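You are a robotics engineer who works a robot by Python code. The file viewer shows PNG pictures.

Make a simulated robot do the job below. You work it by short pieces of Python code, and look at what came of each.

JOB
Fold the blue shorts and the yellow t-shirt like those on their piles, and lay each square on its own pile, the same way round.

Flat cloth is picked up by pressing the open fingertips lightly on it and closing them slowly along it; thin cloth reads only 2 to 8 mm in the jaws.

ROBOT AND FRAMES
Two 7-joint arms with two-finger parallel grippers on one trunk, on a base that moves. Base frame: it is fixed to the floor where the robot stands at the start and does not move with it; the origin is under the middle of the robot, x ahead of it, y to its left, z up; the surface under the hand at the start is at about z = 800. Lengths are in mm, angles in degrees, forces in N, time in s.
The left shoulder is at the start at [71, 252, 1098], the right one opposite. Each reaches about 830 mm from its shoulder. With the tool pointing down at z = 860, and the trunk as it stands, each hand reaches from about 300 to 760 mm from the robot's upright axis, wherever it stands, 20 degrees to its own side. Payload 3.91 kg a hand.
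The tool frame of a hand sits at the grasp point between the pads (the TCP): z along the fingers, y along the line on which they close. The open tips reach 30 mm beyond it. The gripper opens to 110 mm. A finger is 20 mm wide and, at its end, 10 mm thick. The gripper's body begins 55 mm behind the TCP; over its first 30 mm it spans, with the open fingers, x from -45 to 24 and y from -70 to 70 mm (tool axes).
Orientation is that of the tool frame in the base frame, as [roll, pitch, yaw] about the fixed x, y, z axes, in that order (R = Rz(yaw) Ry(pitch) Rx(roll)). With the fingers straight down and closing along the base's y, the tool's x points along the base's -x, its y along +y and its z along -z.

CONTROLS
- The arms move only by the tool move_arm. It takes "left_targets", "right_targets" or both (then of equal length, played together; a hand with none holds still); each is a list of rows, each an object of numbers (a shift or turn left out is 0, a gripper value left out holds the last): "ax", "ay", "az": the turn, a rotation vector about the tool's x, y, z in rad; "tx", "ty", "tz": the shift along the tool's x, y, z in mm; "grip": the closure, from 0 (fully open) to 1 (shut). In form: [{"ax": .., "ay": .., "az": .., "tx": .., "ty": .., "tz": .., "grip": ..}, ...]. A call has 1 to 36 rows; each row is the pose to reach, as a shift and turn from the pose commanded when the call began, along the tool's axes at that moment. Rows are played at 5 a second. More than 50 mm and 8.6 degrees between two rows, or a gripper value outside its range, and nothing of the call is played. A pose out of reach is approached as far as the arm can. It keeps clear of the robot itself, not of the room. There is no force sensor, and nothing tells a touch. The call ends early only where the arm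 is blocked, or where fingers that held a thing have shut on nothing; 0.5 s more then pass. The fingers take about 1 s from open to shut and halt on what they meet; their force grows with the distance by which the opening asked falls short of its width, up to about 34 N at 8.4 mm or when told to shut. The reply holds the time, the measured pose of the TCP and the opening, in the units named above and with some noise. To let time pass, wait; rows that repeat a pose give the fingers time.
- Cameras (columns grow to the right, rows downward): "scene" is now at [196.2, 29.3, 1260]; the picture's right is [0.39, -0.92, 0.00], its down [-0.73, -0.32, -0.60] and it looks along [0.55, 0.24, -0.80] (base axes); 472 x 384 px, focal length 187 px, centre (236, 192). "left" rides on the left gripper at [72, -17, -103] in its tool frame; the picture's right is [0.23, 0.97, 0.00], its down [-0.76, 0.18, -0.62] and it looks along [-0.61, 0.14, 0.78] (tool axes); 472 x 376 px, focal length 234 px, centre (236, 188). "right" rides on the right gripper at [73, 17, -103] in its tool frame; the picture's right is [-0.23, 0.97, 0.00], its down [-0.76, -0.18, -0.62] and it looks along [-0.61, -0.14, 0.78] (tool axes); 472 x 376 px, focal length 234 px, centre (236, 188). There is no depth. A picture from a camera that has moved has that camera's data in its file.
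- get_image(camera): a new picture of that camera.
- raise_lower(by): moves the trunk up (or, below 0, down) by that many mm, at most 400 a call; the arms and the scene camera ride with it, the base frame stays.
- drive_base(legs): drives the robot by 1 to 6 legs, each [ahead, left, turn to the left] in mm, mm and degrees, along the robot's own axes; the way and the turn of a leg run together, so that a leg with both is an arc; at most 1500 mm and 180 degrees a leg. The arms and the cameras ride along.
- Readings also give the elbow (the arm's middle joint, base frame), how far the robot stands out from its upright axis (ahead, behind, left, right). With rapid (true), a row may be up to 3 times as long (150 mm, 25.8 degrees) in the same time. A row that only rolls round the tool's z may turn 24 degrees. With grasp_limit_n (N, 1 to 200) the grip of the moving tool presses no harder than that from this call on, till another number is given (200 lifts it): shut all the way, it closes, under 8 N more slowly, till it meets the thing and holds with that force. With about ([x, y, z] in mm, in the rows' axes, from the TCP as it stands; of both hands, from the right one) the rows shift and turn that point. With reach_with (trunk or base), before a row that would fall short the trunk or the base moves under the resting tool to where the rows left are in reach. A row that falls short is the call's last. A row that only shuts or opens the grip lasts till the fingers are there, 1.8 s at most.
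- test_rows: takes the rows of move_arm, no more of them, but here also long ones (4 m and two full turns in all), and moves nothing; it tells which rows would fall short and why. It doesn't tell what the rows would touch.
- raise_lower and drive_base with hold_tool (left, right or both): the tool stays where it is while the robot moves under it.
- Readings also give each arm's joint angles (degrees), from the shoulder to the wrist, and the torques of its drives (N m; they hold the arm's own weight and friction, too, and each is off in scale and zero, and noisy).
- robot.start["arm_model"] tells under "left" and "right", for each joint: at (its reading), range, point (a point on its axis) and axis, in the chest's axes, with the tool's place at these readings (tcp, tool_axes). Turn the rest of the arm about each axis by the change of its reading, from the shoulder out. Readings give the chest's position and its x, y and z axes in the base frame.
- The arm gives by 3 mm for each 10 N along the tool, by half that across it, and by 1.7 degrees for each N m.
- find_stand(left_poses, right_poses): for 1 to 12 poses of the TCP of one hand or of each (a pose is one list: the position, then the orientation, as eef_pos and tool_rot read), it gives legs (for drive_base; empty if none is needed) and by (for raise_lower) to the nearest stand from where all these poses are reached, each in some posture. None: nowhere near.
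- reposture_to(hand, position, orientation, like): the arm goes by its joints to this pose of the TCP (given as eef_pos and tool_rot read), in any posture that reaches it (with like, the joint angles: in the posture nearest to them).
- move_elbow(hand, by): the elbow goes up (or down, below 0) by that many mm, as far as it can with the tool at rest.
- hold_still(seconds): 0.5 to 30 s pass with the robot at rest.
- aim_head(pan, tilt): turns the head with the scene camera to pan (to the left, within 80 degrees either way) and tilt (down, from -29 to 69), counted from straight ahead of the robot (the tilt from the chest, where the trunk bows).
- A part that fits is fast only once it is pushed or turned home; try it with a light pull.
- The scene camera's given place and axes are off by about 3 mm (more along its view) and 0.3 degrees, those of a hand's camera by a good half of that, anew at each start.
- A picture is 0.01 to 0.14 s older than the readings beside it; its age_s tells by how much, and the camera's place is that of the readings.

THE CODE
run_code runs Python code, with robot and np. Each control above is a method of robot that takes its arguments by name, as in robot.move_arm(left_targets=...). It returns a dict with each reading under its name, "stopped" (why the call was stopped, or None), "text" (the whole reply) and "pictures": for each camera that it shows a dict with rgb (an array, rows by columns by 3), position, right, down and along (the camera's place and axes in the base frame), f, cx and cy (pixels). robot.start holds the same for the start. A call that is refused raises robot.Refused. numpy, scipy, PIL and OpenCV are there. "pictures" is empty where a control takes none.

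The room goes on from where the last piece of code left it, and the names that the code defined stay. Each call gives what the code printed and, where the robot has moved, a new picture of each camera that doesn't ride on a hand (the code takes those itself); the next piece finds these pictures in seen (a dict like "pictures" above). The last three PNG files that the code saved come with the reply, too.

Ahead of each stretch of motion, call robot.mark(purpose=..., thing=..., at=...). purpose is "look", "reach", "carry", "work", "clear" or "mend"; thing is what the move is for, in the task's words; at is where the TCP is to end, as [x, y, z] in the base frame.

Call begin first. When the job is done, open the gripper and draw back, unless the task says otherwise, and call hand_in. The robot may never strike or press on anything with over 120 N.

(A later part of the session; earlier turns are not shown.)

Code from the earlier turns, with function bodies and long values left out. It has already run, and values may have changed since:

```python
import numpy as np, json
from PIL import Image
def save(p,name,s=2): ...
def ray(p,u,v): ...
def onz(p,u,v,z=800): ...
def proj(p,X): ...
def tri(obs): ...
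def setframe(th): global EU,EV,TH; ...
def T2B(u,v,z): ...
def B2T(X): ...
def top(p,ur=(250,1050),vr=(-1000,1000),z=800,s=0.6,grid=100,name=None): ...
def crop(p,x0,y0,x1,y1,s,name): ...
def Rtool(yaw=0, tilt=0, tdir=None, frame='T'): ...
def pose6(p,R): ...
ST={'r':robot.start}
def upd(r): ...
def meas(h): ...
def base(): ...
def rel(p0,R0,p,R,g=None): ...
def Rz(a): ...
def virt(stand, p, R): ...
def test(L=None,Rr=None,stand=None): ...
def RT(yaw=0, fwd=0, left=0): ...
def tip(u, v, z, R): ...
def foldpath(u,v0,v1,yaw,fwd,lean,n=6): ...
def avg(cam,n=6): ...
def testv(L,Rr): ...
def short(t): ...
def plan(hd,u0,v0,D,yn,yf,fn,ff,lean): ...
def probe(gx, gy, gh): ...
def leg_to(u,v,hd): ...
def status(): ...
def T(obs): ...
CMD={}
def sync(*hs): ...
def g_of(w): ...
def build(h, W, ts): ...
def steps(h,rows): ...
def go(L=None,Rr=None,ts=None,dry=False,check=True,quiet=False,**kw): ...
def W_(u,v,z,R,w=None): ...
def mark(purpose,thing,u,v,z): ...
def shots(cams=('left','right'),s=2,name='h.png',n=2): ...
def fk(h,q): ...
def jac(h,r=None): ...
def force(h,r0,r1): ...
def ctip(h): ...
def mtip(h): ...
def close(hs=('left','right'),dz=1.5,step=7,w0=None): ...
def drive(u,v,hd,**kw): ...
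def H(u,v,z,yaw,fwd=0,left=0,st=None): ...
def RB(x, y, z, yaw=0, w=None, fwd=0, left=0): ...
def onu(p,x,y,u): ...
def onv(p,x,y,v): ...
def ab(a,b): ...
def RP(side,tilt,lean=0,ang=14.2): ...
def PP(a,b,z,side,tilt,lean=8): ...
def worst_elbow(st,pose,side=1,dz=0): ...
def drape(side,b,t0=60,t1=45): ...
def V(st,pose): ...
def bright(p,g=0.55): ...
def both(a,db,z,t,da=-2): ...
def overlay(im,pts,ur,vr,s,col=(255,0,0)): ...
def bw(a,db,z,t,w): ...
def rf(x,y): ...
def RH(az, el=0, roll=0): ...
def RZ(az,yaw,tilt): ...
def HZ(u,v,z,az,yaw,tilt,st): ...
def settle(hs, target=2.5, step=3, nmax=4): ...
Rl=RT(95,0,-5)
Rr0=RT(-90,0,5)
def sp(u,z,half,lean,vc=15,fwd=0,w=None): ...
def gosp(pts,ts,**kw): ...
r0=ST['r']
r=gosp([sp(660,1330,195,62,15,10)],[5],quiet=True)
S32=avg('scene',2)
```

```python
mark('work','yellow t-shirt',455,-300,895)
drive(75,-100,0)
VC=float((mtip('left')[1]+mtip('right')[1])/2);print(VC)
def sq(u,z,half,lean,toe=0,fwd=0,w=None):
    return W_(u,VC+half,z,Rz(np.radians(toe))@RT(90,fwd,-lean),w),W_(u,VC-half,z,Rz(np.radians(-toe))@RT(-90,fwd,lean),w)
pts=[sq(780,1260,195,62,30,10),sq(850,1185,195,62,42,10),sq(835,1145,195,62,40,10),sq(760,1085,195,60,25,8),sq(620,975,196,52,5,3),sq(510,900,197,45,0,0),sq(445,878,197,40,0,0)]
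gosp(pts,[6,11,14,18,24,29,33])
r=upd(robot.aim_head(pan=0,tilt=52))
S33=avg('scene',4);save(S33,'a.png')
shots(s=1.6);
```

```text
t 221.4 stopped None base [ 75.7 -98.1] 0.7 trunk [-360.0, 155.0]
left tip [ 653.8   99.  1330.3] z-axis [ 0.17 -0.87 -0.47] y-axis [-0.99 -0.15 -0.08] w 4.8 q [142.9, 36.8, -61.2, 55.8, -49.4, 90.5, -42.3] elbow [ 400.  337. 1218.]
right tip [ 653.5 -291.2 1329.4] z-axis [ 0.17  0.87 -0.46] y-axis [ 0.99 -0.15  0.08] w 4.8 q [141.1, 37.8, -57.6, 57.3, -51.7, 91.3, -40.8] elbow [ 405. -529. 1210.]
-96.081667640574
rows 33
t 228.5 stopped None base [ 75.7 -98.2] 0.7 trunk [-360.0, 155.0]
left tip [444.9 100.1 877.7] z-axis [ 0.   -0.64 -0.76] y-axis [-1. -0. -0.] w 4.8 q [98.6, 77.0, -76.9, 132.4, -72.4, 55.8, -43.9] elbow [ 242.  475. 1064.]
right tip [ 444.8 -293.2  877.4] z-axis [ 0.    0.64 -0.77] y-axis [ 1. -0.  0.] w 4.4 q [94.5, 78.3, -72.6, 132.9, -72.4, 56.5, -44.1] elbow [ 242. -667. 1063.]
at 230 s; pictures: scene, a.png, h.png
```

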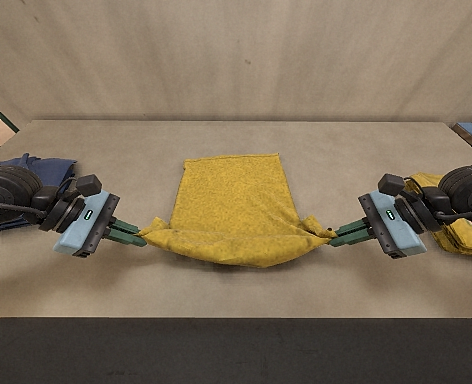

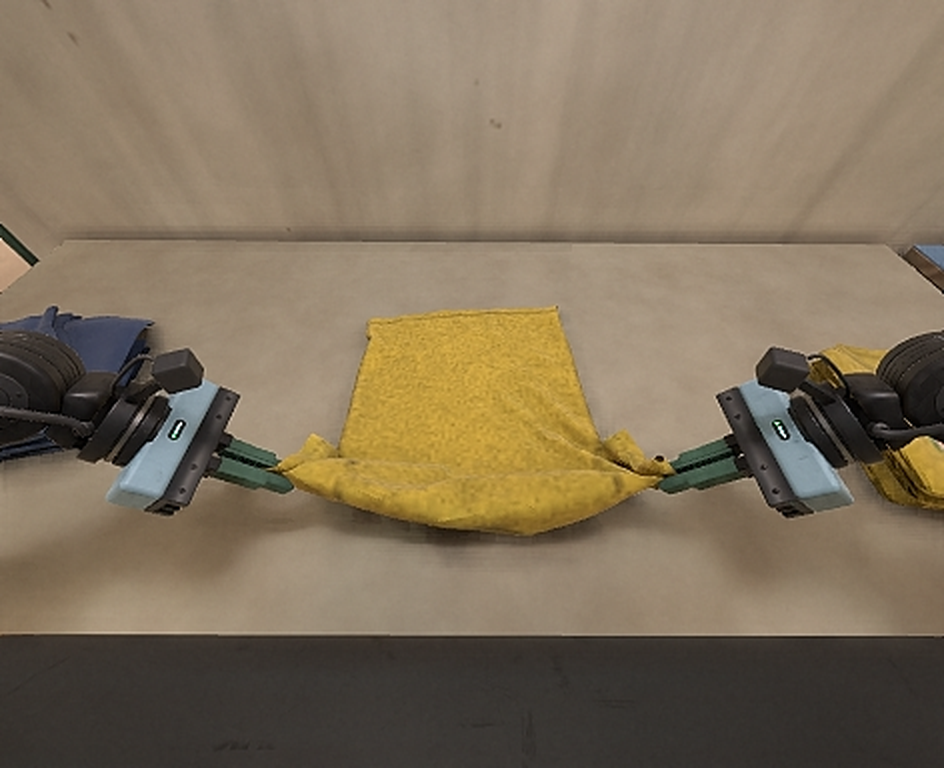

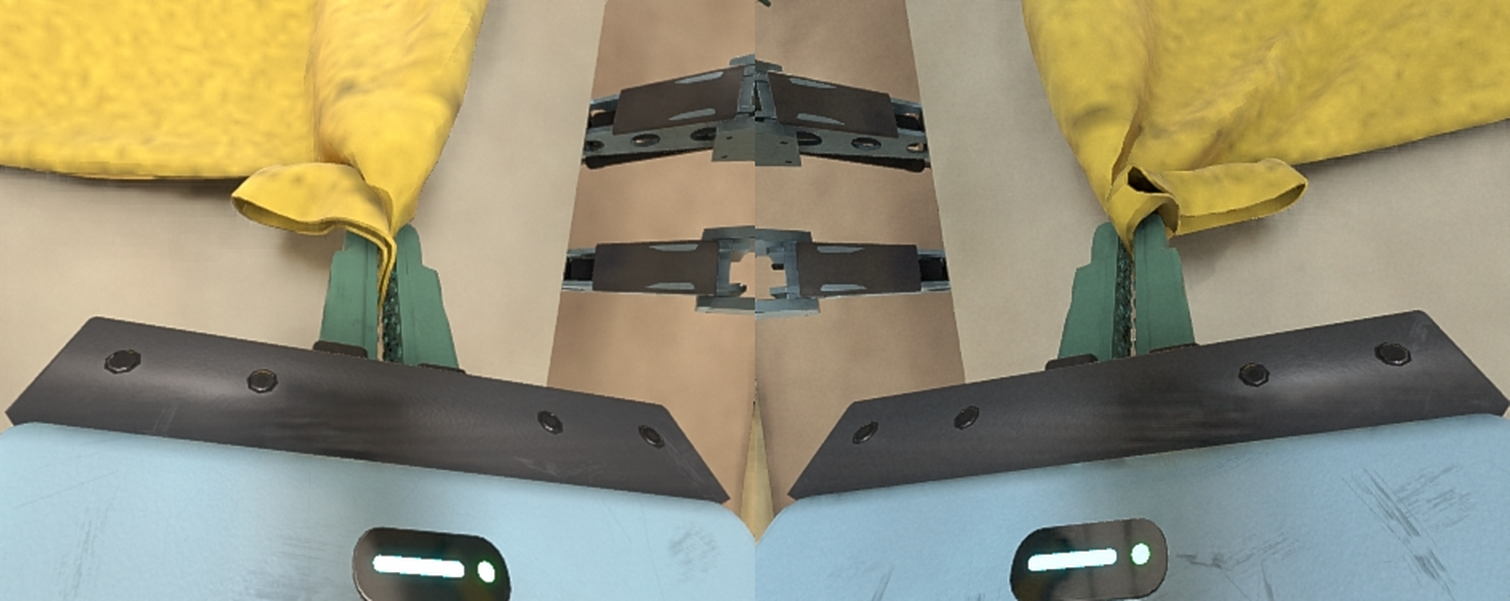

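```python
S33=avg('scene',8)
crop(S33,130,145,345,280,6,'a.png')
top(S33,(320,900),(-400,200),803,1.6,50,name='b.png');
for x,y in [(262,267),(215,263)]:
    print([B2T(onz(S33,x,y,z)).round() for z in (803,830,850)])
```

```text
[array([ 411., -154.,  803.]), array([ 404., -151.,  830.]), array([ 398., -148.,  850.])]
[array([420., -43., 803.]), array([412., -46., 830.]), array([405., -48., 850.])]
at 230 s; pictures: a.png, b.png
```

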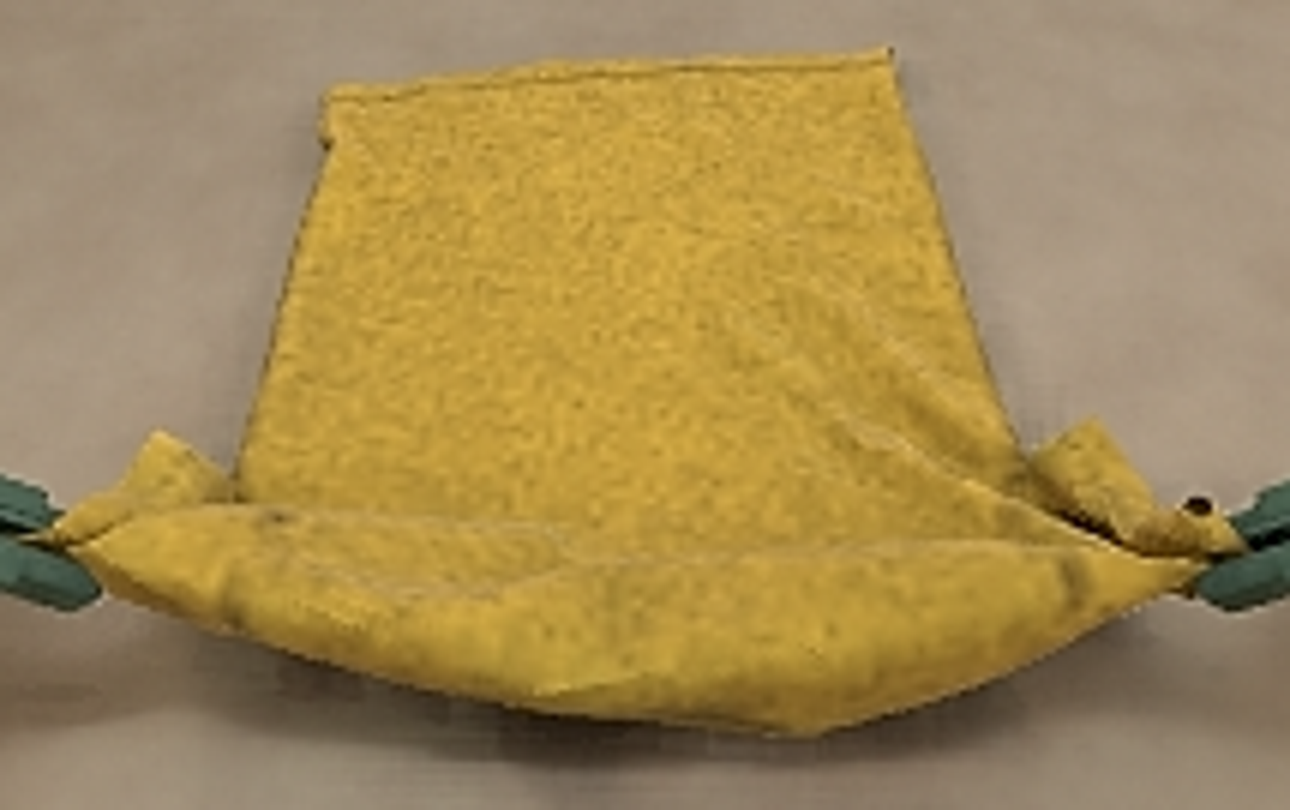

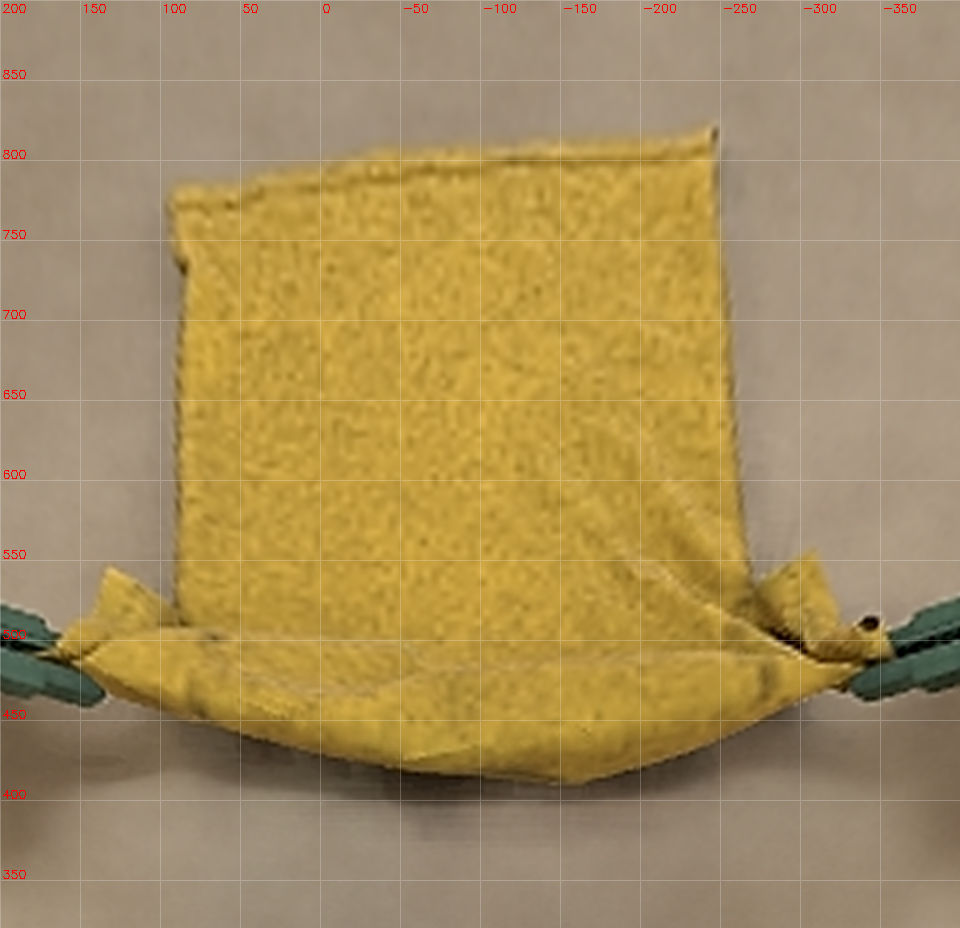

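```python
mark('work','yellow t-shirt',500,-293,845)
gosp([sq(478,868,197,38),sq(500,840,197,33),sq(500,818,197,28)],[3,6,9])
S34=avg('scene',8)
crop(S34,130,145,345,280,6,'a.png')
top(S34,(320,900),(-400,200),803,1.6,50,name='b.png');
```

```text
rows 9
t 232.2 stopped None base [ 75.7 -98.2] 0.7 trunk [-360.0, 155.0]
left tip [500.6 100.2 818.2] z-axis [ 0.   -0.47 -0.88] y-axis [-1. -0. -0.] w 4.8 q [101.7, 64.1, -83.6, 121.5, -85.7, 62.3, -37.5] elbow [ 309.  444. 1043.]
right tip [ 500.1 -293.1  817.8] z-axis [-0.    0.47 -0.88] y-axis [ 1.  0. -0.] w 4.4 q [98.2, 65.2, -79.8, 121.9, -86.0, 63.6, -37.8] elbow [ 308. -636. 1037.]
at 232 s; pictures: scene, a.png, b.png
```

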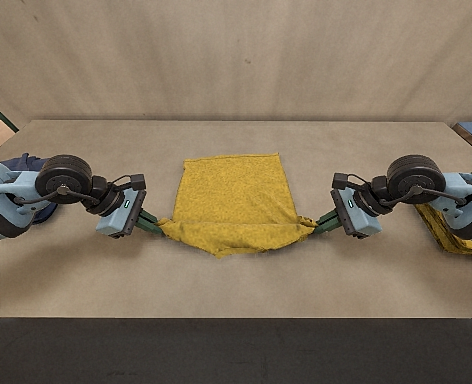

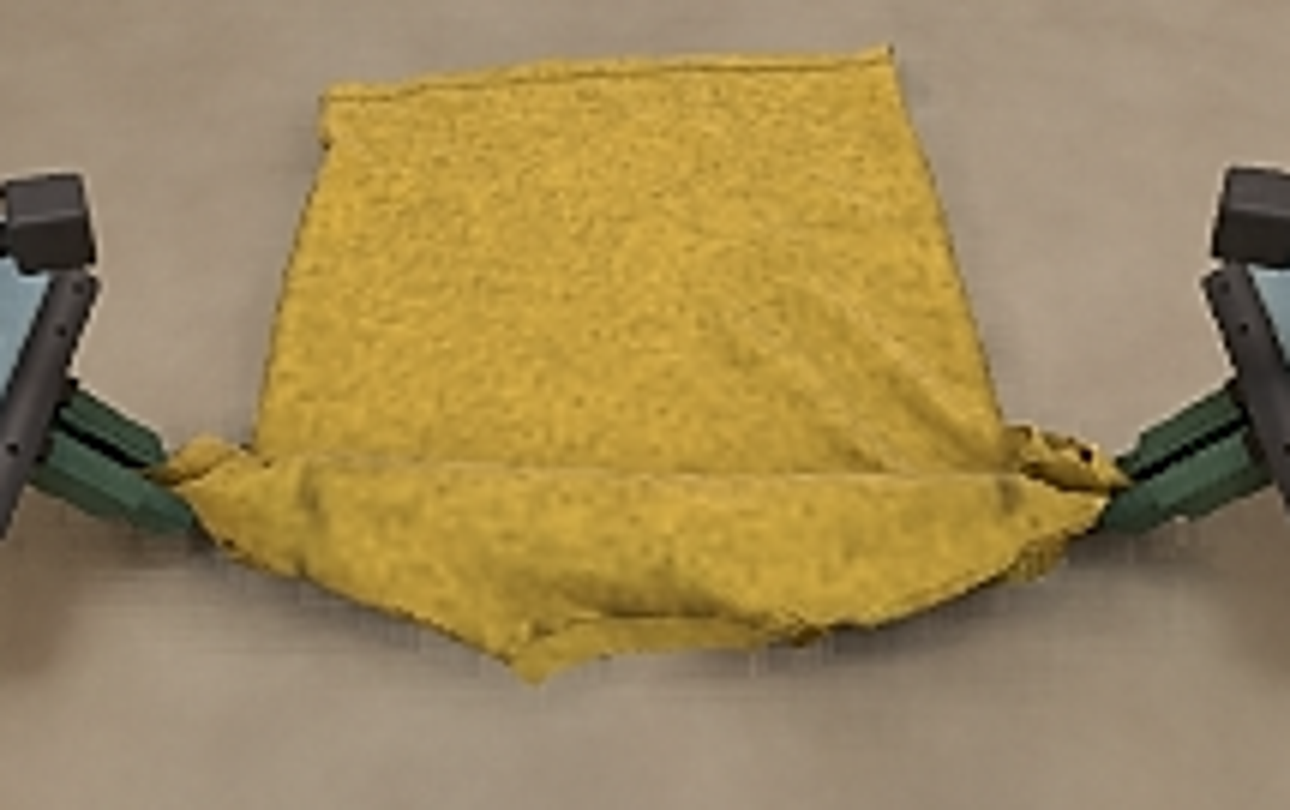

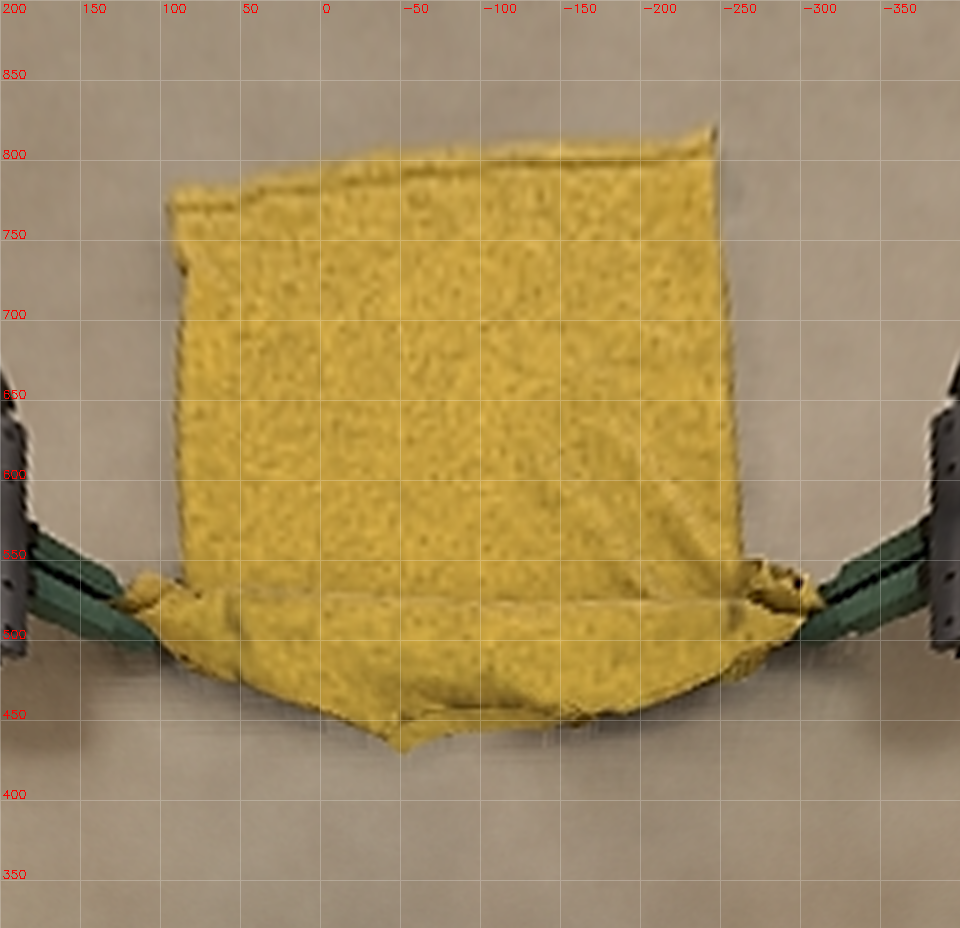

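```python
go([W_(512,VC+197,824,RT(90,0,-26))],[W_(530,VC-197,826,RT(-90,0,26))],[4])
S35=avg('scene',8)
crop(S35,130,145,345,280,6,'a.png')
```

```text
rows 4
t 233.5 stopped None base [ 75.7 -98.2] 0.7 trunk [-360.0, 155.0]
left tip [512.4 100.1 824.3] z-axis [ 0.   -0.44 -0.9 ] y-axis [-1. -0. -0.] w 4.8 q [103.3, 61.9, -83.2, 119.5, -85.9, 65.4, -36.6] elbow [ 321.  437. 1045.]
right tip [ 529.6 -293.1  826.5] z-axis [-0.    0.44 -0.9 ] y-axis [ 1. -0. -0.] w 4.4 q [100.3, 61.2, -78.7, 116.2, -84.9, 67.5, -38.9] elbow [ 328. -623. 1037.]
at 234 s; pictures: scene, a.png
```

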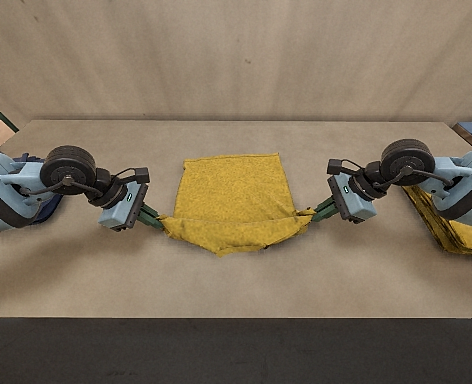

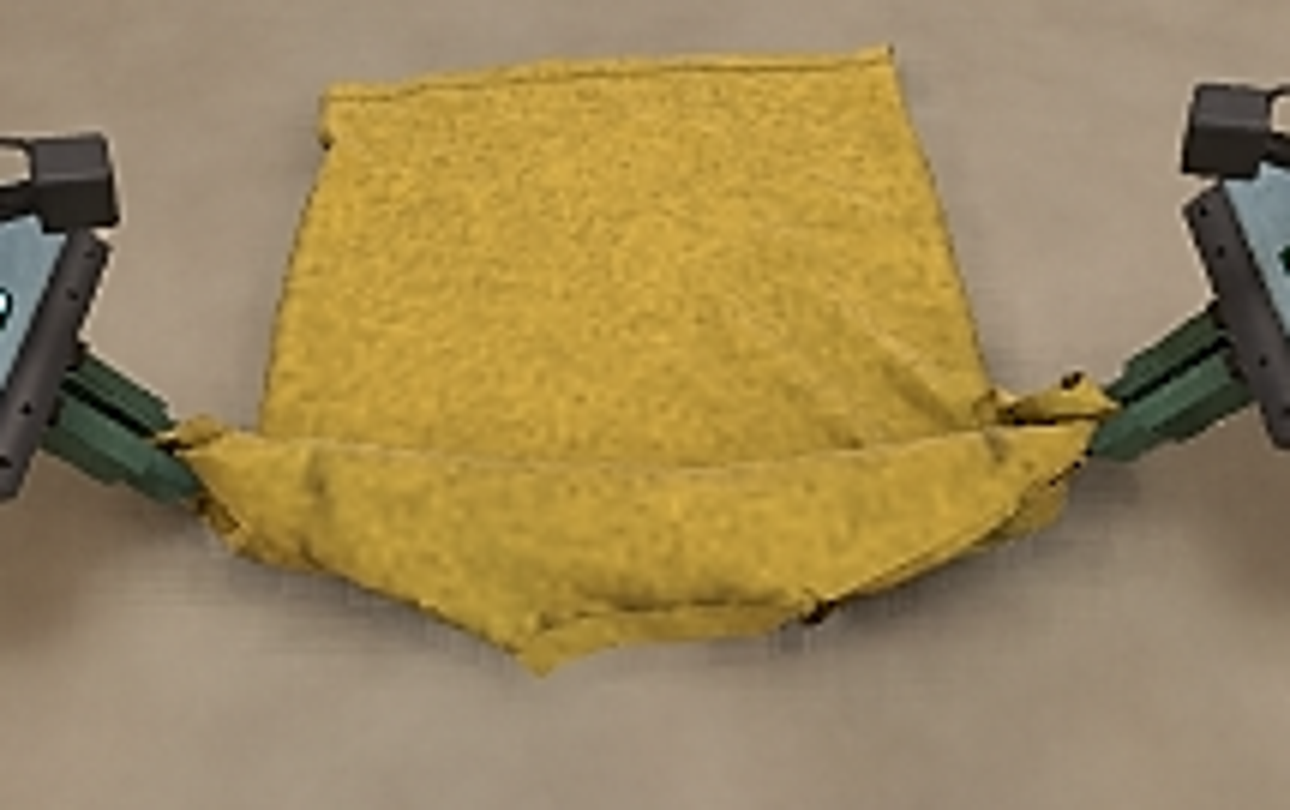

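```python
mark('work','yellow t-shirt',418,-293,845)
go([W_(470,VC+198,819,RT(90,0,-26)),W_(425,VC+198,817,RT(90,0,-26))],[W_(475,VC-198,819,RT(-90,0,26)),W_(418,VC-198,817,RT(-90,0,26))],[4,10])
S36=avg('scene',8)
crop(S36,110,145,365,325,5,'a.png')
top(S36,(300,900),(-400,200),803,1.6,50,name='b.png');
```

```text
rows 10
t 236.6 stopped None base [ 75.7 -98.2] 0.7 trunk [-360.0, 155.0]
left tip [425.4 100.2 817. ] z-axis [-0.   -0.44 -0.9 ] y-axis [-1. -0.  0.] w 4.8 q [100.6, 71.1, -86.3, 136.5, -92.9, 60.9, -28.0] elbow [ 273.  462. 1052.]
right tip [ 417.9 -293.9  817.4] z-axis [ 0.    0.44 -0.9 ] y-axis [ 1. -0.  0.] w 4.4 q [94.4, 73.4, -80.1, 138.6, -94.1, 62.3, -27.7] elbow [ 264. -657. 1046.]
at 237 s; pictures: scene, a.png, b.png
```

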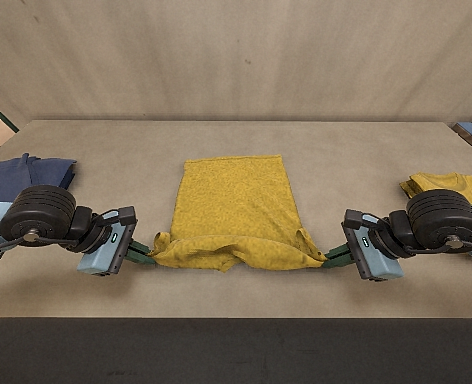

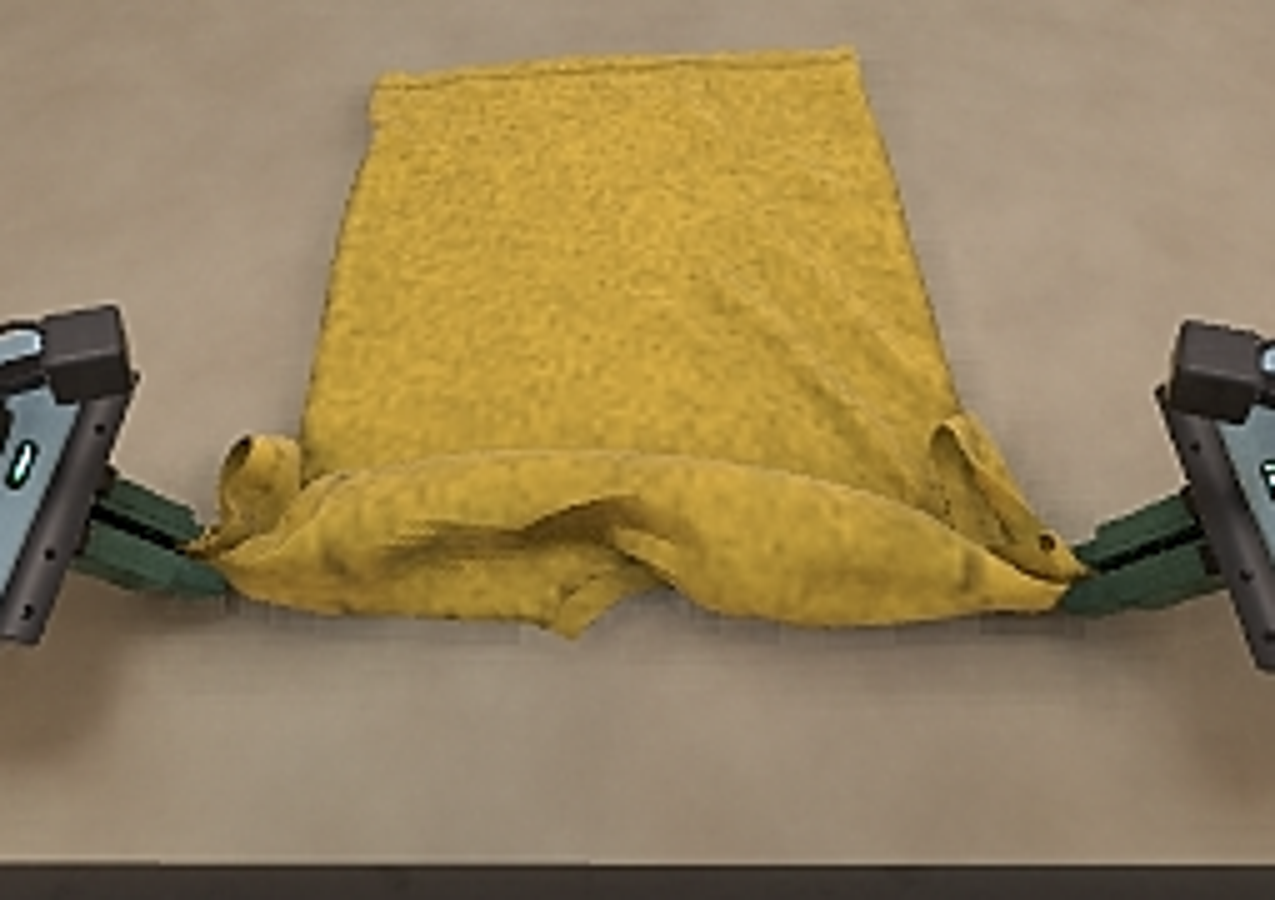

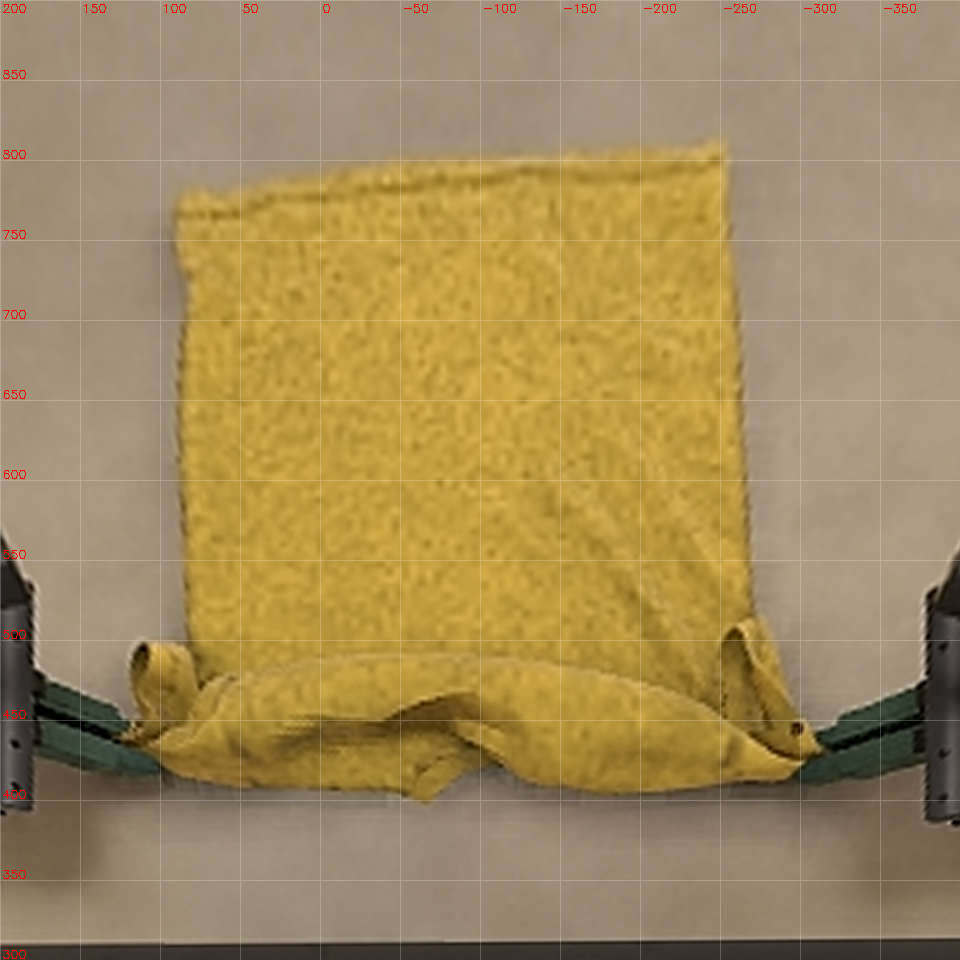

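```python
mark('mend','yellow t-shirt',530,-295,850)
go([W_(440,VC+200,870,RT(90,0,-30)),W_(490,VC+201,870,RT(90,-5,-30)),W_(525,VC+201,845,RT(90,-10,-28)),W_(530,VC+201,822,RT(90,-10,-26))],
   [W_(440,VC-200,875,RT(-90,0,30)),W_(495,VC-201,875,RT(-90,-5,30)),W_(535,VC-201,848,RT(-90,-10,28)),W_(540,VC-201,822,RT(-90,-10,26))],[3,7,11,13])
S37=avg('scene',8)
crop(S37,130,145,345,280,6,'a.png')
shots(s=1.6);
```

```text
rows 13
t 239.7 stopped None base [ 75.7 -98.2] 0.7 trunk [-360.0, 155.0]
left tip [529.5 103.2 821.2] z-axis [-0.17 -0.43 -0.88] y-axis [-0.99  0.08  0.15] w 4.8 q [104.1, 55.7, -83.3, 106.7, -75.3, 73.5, -46.4] elbow [ 349.  416. 1041.]
right tip [ 540.1 -296.8  822.1] z-axis [-0.18  0.43 -0.89] y-axis [ 0.98  0.08 -0.16] w 4.4 q [101.1, 55.4, -78.9, 104.6, -76.1, 76.5, -47.1] elbow [ 354. -603. 1032.]
at 240 s; pictures: scene, a.png, h.png
```

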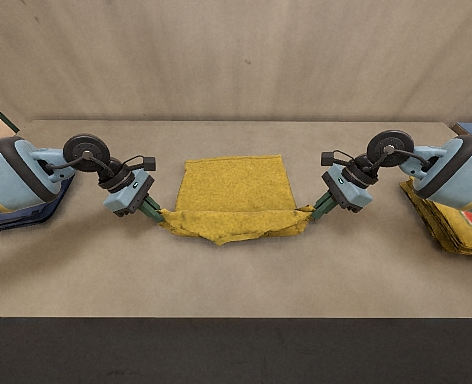

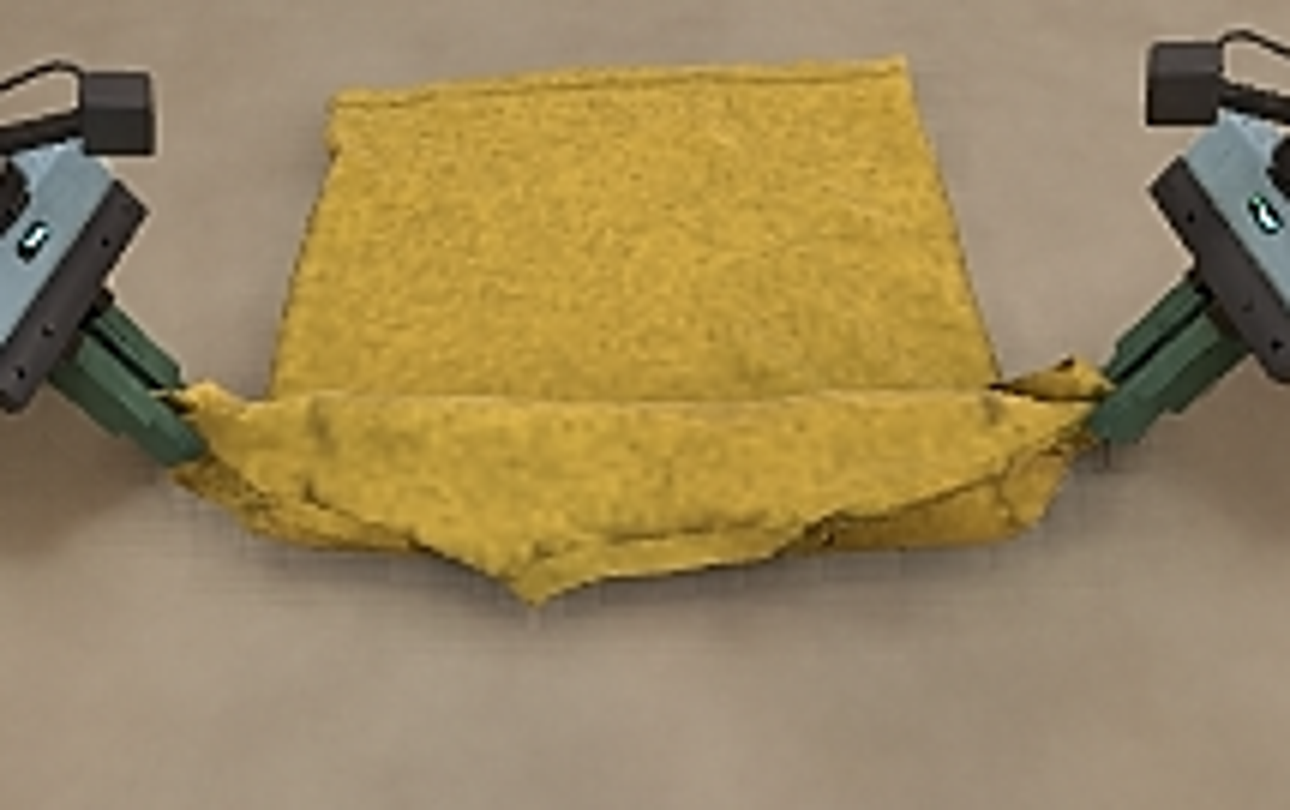

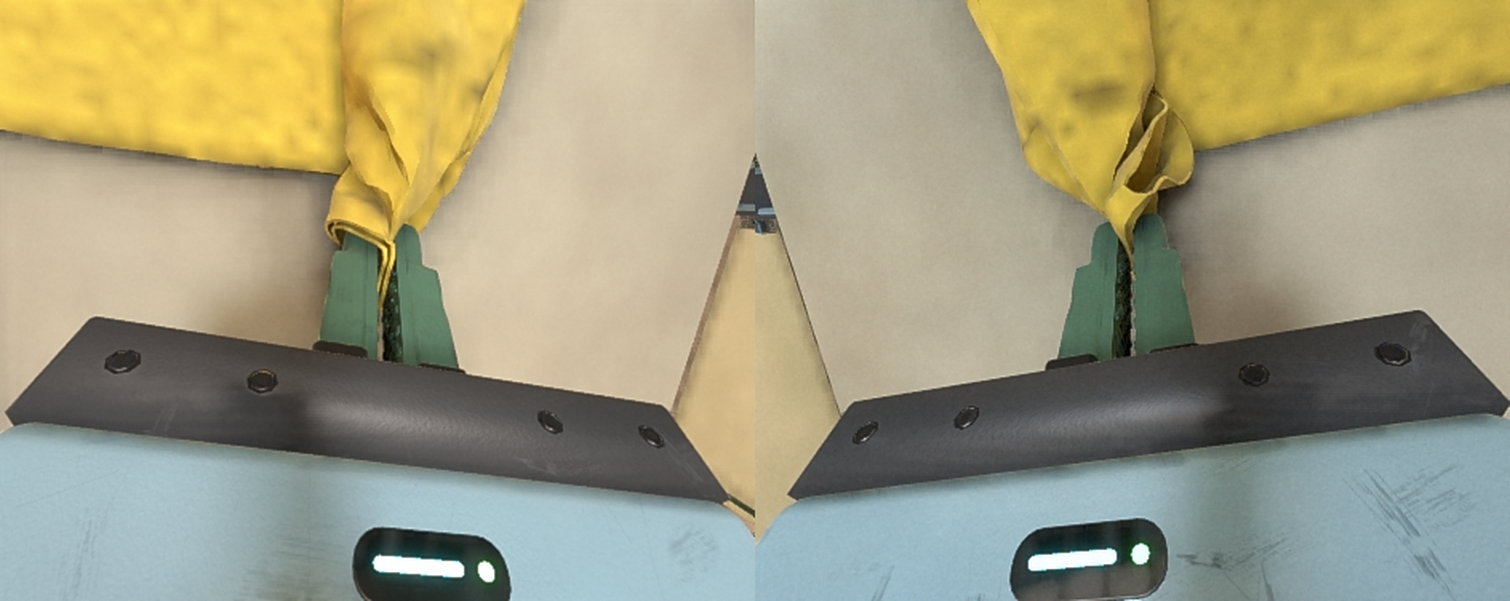

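```python
mark('reach','yellow t-shirt',470,-190,930)
Rl=RT(90,-10,-26);Rr1=RT(-90,-10,26)
go([W_(530,VC+203,822,Rl,36),W_(530,VC+240,835,Rl,40),W_(520,VC+230,890,RT(75,0,-20),40),W_(490,VC+100,915,RT(45,0,-15),40)],
   [W_(540,VC-203,822,Rr1,36),W_(540,VC-240,835,Rr1,40),W_(525,VC-230,890,RT(-75,0,20),40),W_(490,VC-100,915,RT(-45,0,15),40)],[2,5,8,14])
S38=avg('scene',6);L17=avg('left',4);R15=avg('right',4)
crop(S38,130,145,345,280,6,'a.png')
a=top(L17,(420,620),(-150,170),810,2.4,20);b=top(R15,(420,620),(-350,-30),810,2.4,20)
Image.fromarray(np.hstack([a,b])).save('b.png')
```

```text
rows 14
t 243.3 stopped None base [ 75.7 -98.2] 0.7 trunk [-360.0, 155.0]
left tip [489.4   2.2 914.8] z-axis [ 0.   -0.26 -0.97] y-axis [-0.71  0.68 -0.18] w 40.7 q [117.4, 41.3, -80.8, 123.2, -85.6, 82.4, -53.4] elbow [ 414.  357. 1087.]
right tip [ 489.3 -195.9  915.3] z-axis [-0.    0.26 -0.97] y-axis [0.71 0.68 0.18] w 40.2 q [114.3, 42.4, -77.2, 124.0, -86.3, 84.9, -53.4] elbow [ 416. -549. 1075.]
at 243 s; pictures: scene, a.png, b.png
```

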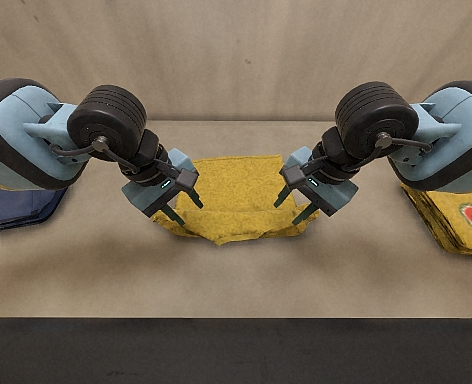

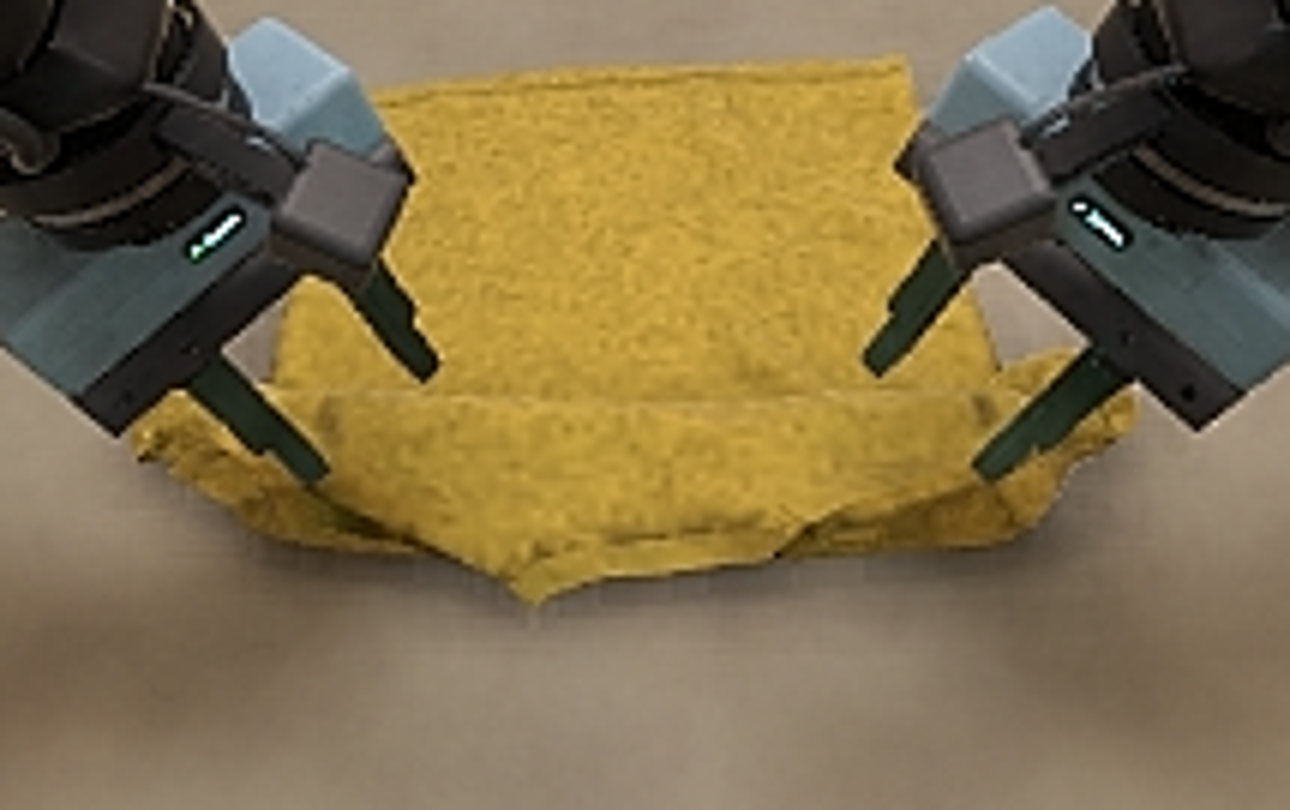

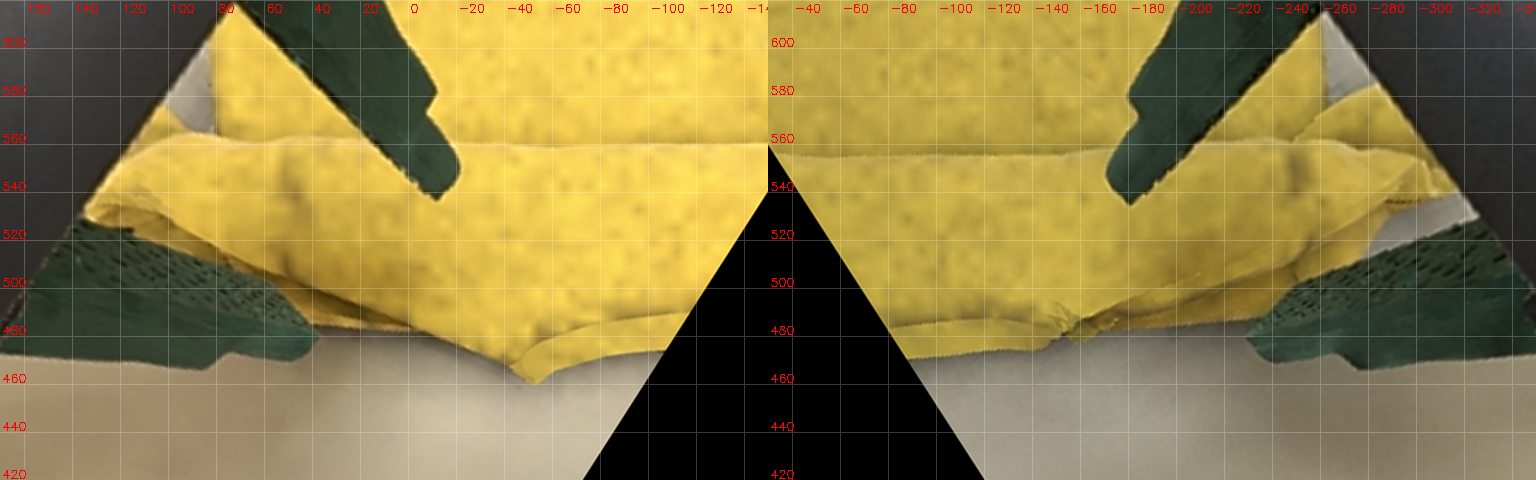

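```python
R15=avg('right',8);L17=avg('left',8)
top(R15,(450,540),(-220,-90),812,9,0,name='a.png')
q=proj(R15,T2B(485,-152,812));print(q)
crop(R15,int(q[0])-70,max(0,int(q[1])-50),int(q[0])+70,int(q[1])+60,8,'b.png')
print(T([(L17,*proj(L17,T2B(460,-53,810))),(S38,130+537/6,145+605/6)]))
```

```text
[242.19900848  79.07697758]
(array([459.6, -52.3, 810.4]), [array([0.7, 0.4]), array([ 0.3, -0.2])])
at 243 s; pictures: a.png, b.png
```

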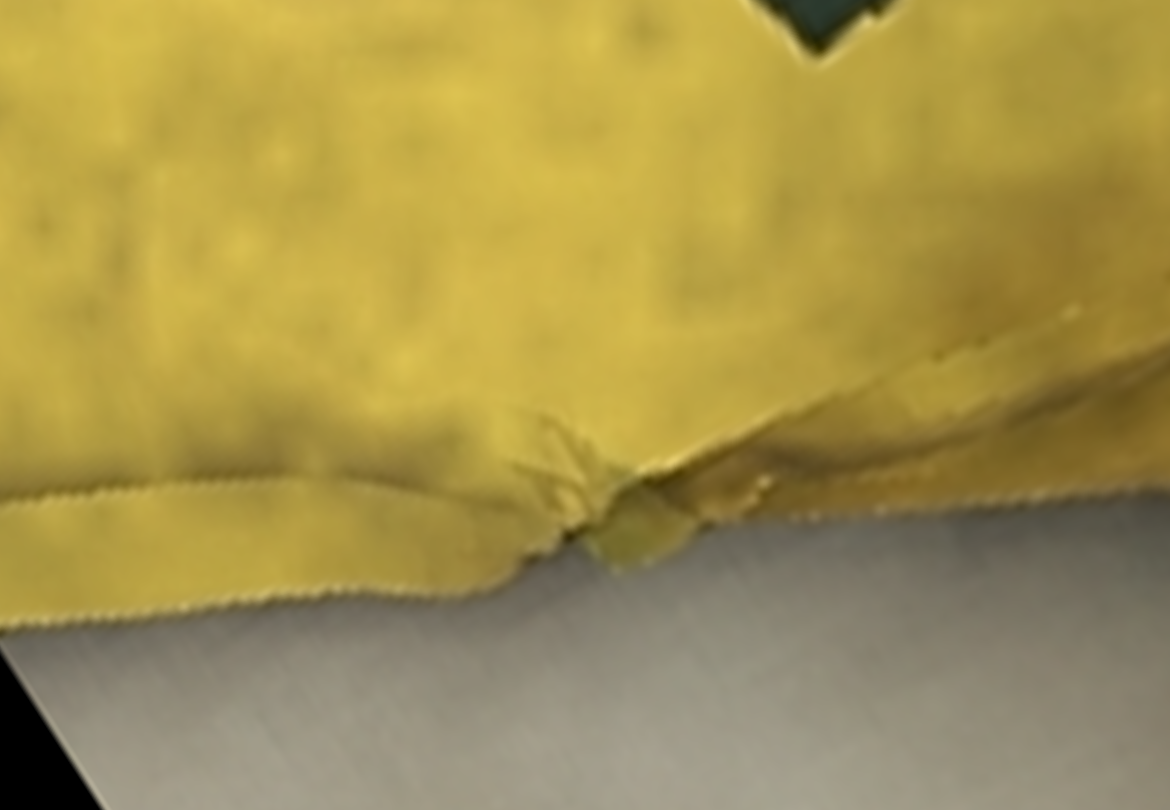

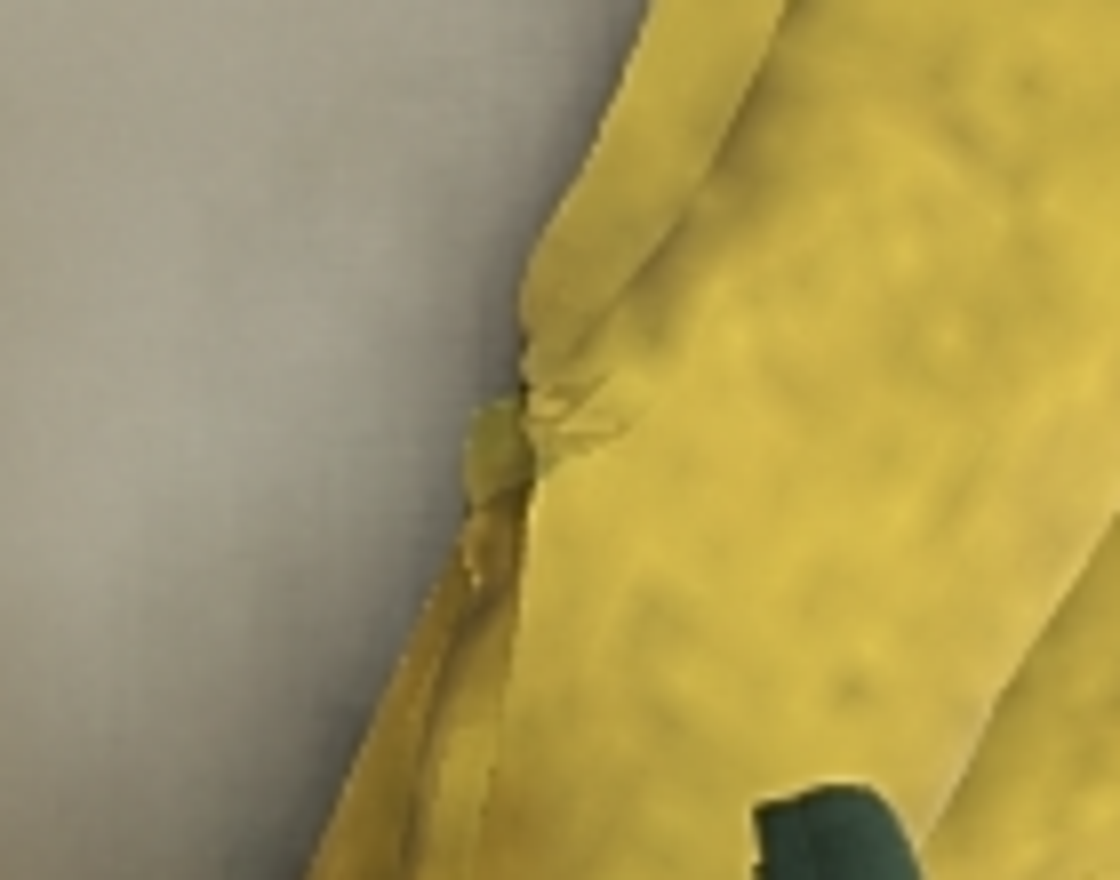

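```python
mark('reach','yellow t-shirt',467,-50,832)
Rn=RT(0,0,0)
go([W_(468,-48,860,Rn,56),W_(467,-50,815,Rn,56),W_(467,-50,801,Rn,56)],[W_(490,-260,915,RT(-45,0,8),40),W_(490,-300,915,RT(-45,0,5),40),W_(490,-305,915,RT(-45,0,5),40)],[6,9,11],quiet=True)
settle(('left',),2.0)
a=avg('left',2)
close(('left',),dz=0.5,step=16)
b=avg('left',2)
Image.fromarray(np.hstack([a['rgb'],b['rgb']])).resize((1510,602),Image.LANCZOS).save('b.png')
```

```text
{'left': (np.float64(801.0), np.float64(3.1))}
t 249.7 stopped None base [ 75.7 -98.2] 0.7 trunk [-360.0, 155.0]
left tip [467.5 -52.7 804.2] z-axis [ 0.01 -0.   -1.  ] y-axis [ 0.  1. -0.] w 3.0 q [113.2, 21.8, -95.8, 116.3, -99.8, 85.4, -85.3] elbow [ 463.  255. 1053.]
right tip [ 489.3 -304.6  915.3] z-axis [-0.    0.09 -1.  ] y-axis [0.71 0.71 0.06] w 40.2 q [116.5, 55.2, -78.0, 126.1, -84.6, 93.7, -63.6] elbow [ 365. -602. 1087.]
at 250 s; pictures: scene, b.png
```

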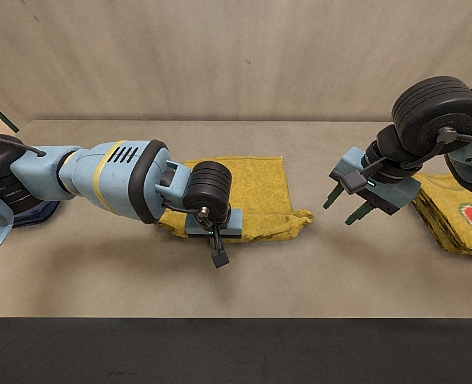

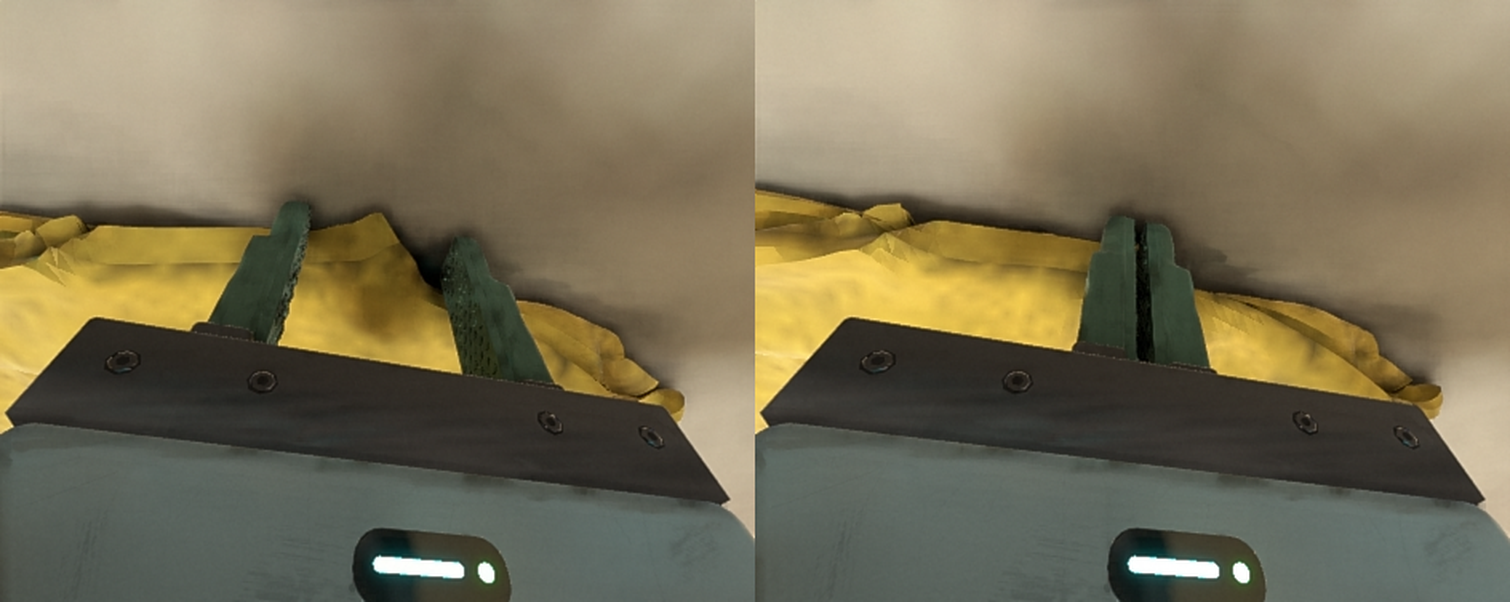

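```python
mark('work','yellow t-shirt',345,-50,870)
go([W_(455,-48,845,RT(0,5,-5))],None,[4],quiet=True)
drive(-30,-98,0)
S39=avg('scene',6);L18=avg('left',3)
crop(S39,110,110,365,290,5,'a.png');save(L18,'b.png')
```

```text
t 252.6 stopped None base [-27.9 -93.3] -0.2 trunk [-359.0, 155.0]
left tip [349.2 -53.5 845.2] z-axis [ 0.09 -0.09 -0.99] y-axis [ 0.01  1.   -0.09] w 3.0 q [115.9, 26.0, -91.9, 125.7, -101.1, 85.0, -80.0] elbow [ 355.  274. 1071.]
right tip [ 380.4 -309.3  915.6] z-axis [-0.    0.09 -1.  ] y-axis [0.72 0.7  0.06] w 40.2 q [116.5, 55.3, -78.0, 126.1, -84.6, 93.7, -63.6] elbow [ 252. -605. 1087.]
at 253 s; pictures: scene, a.png, b.png
```

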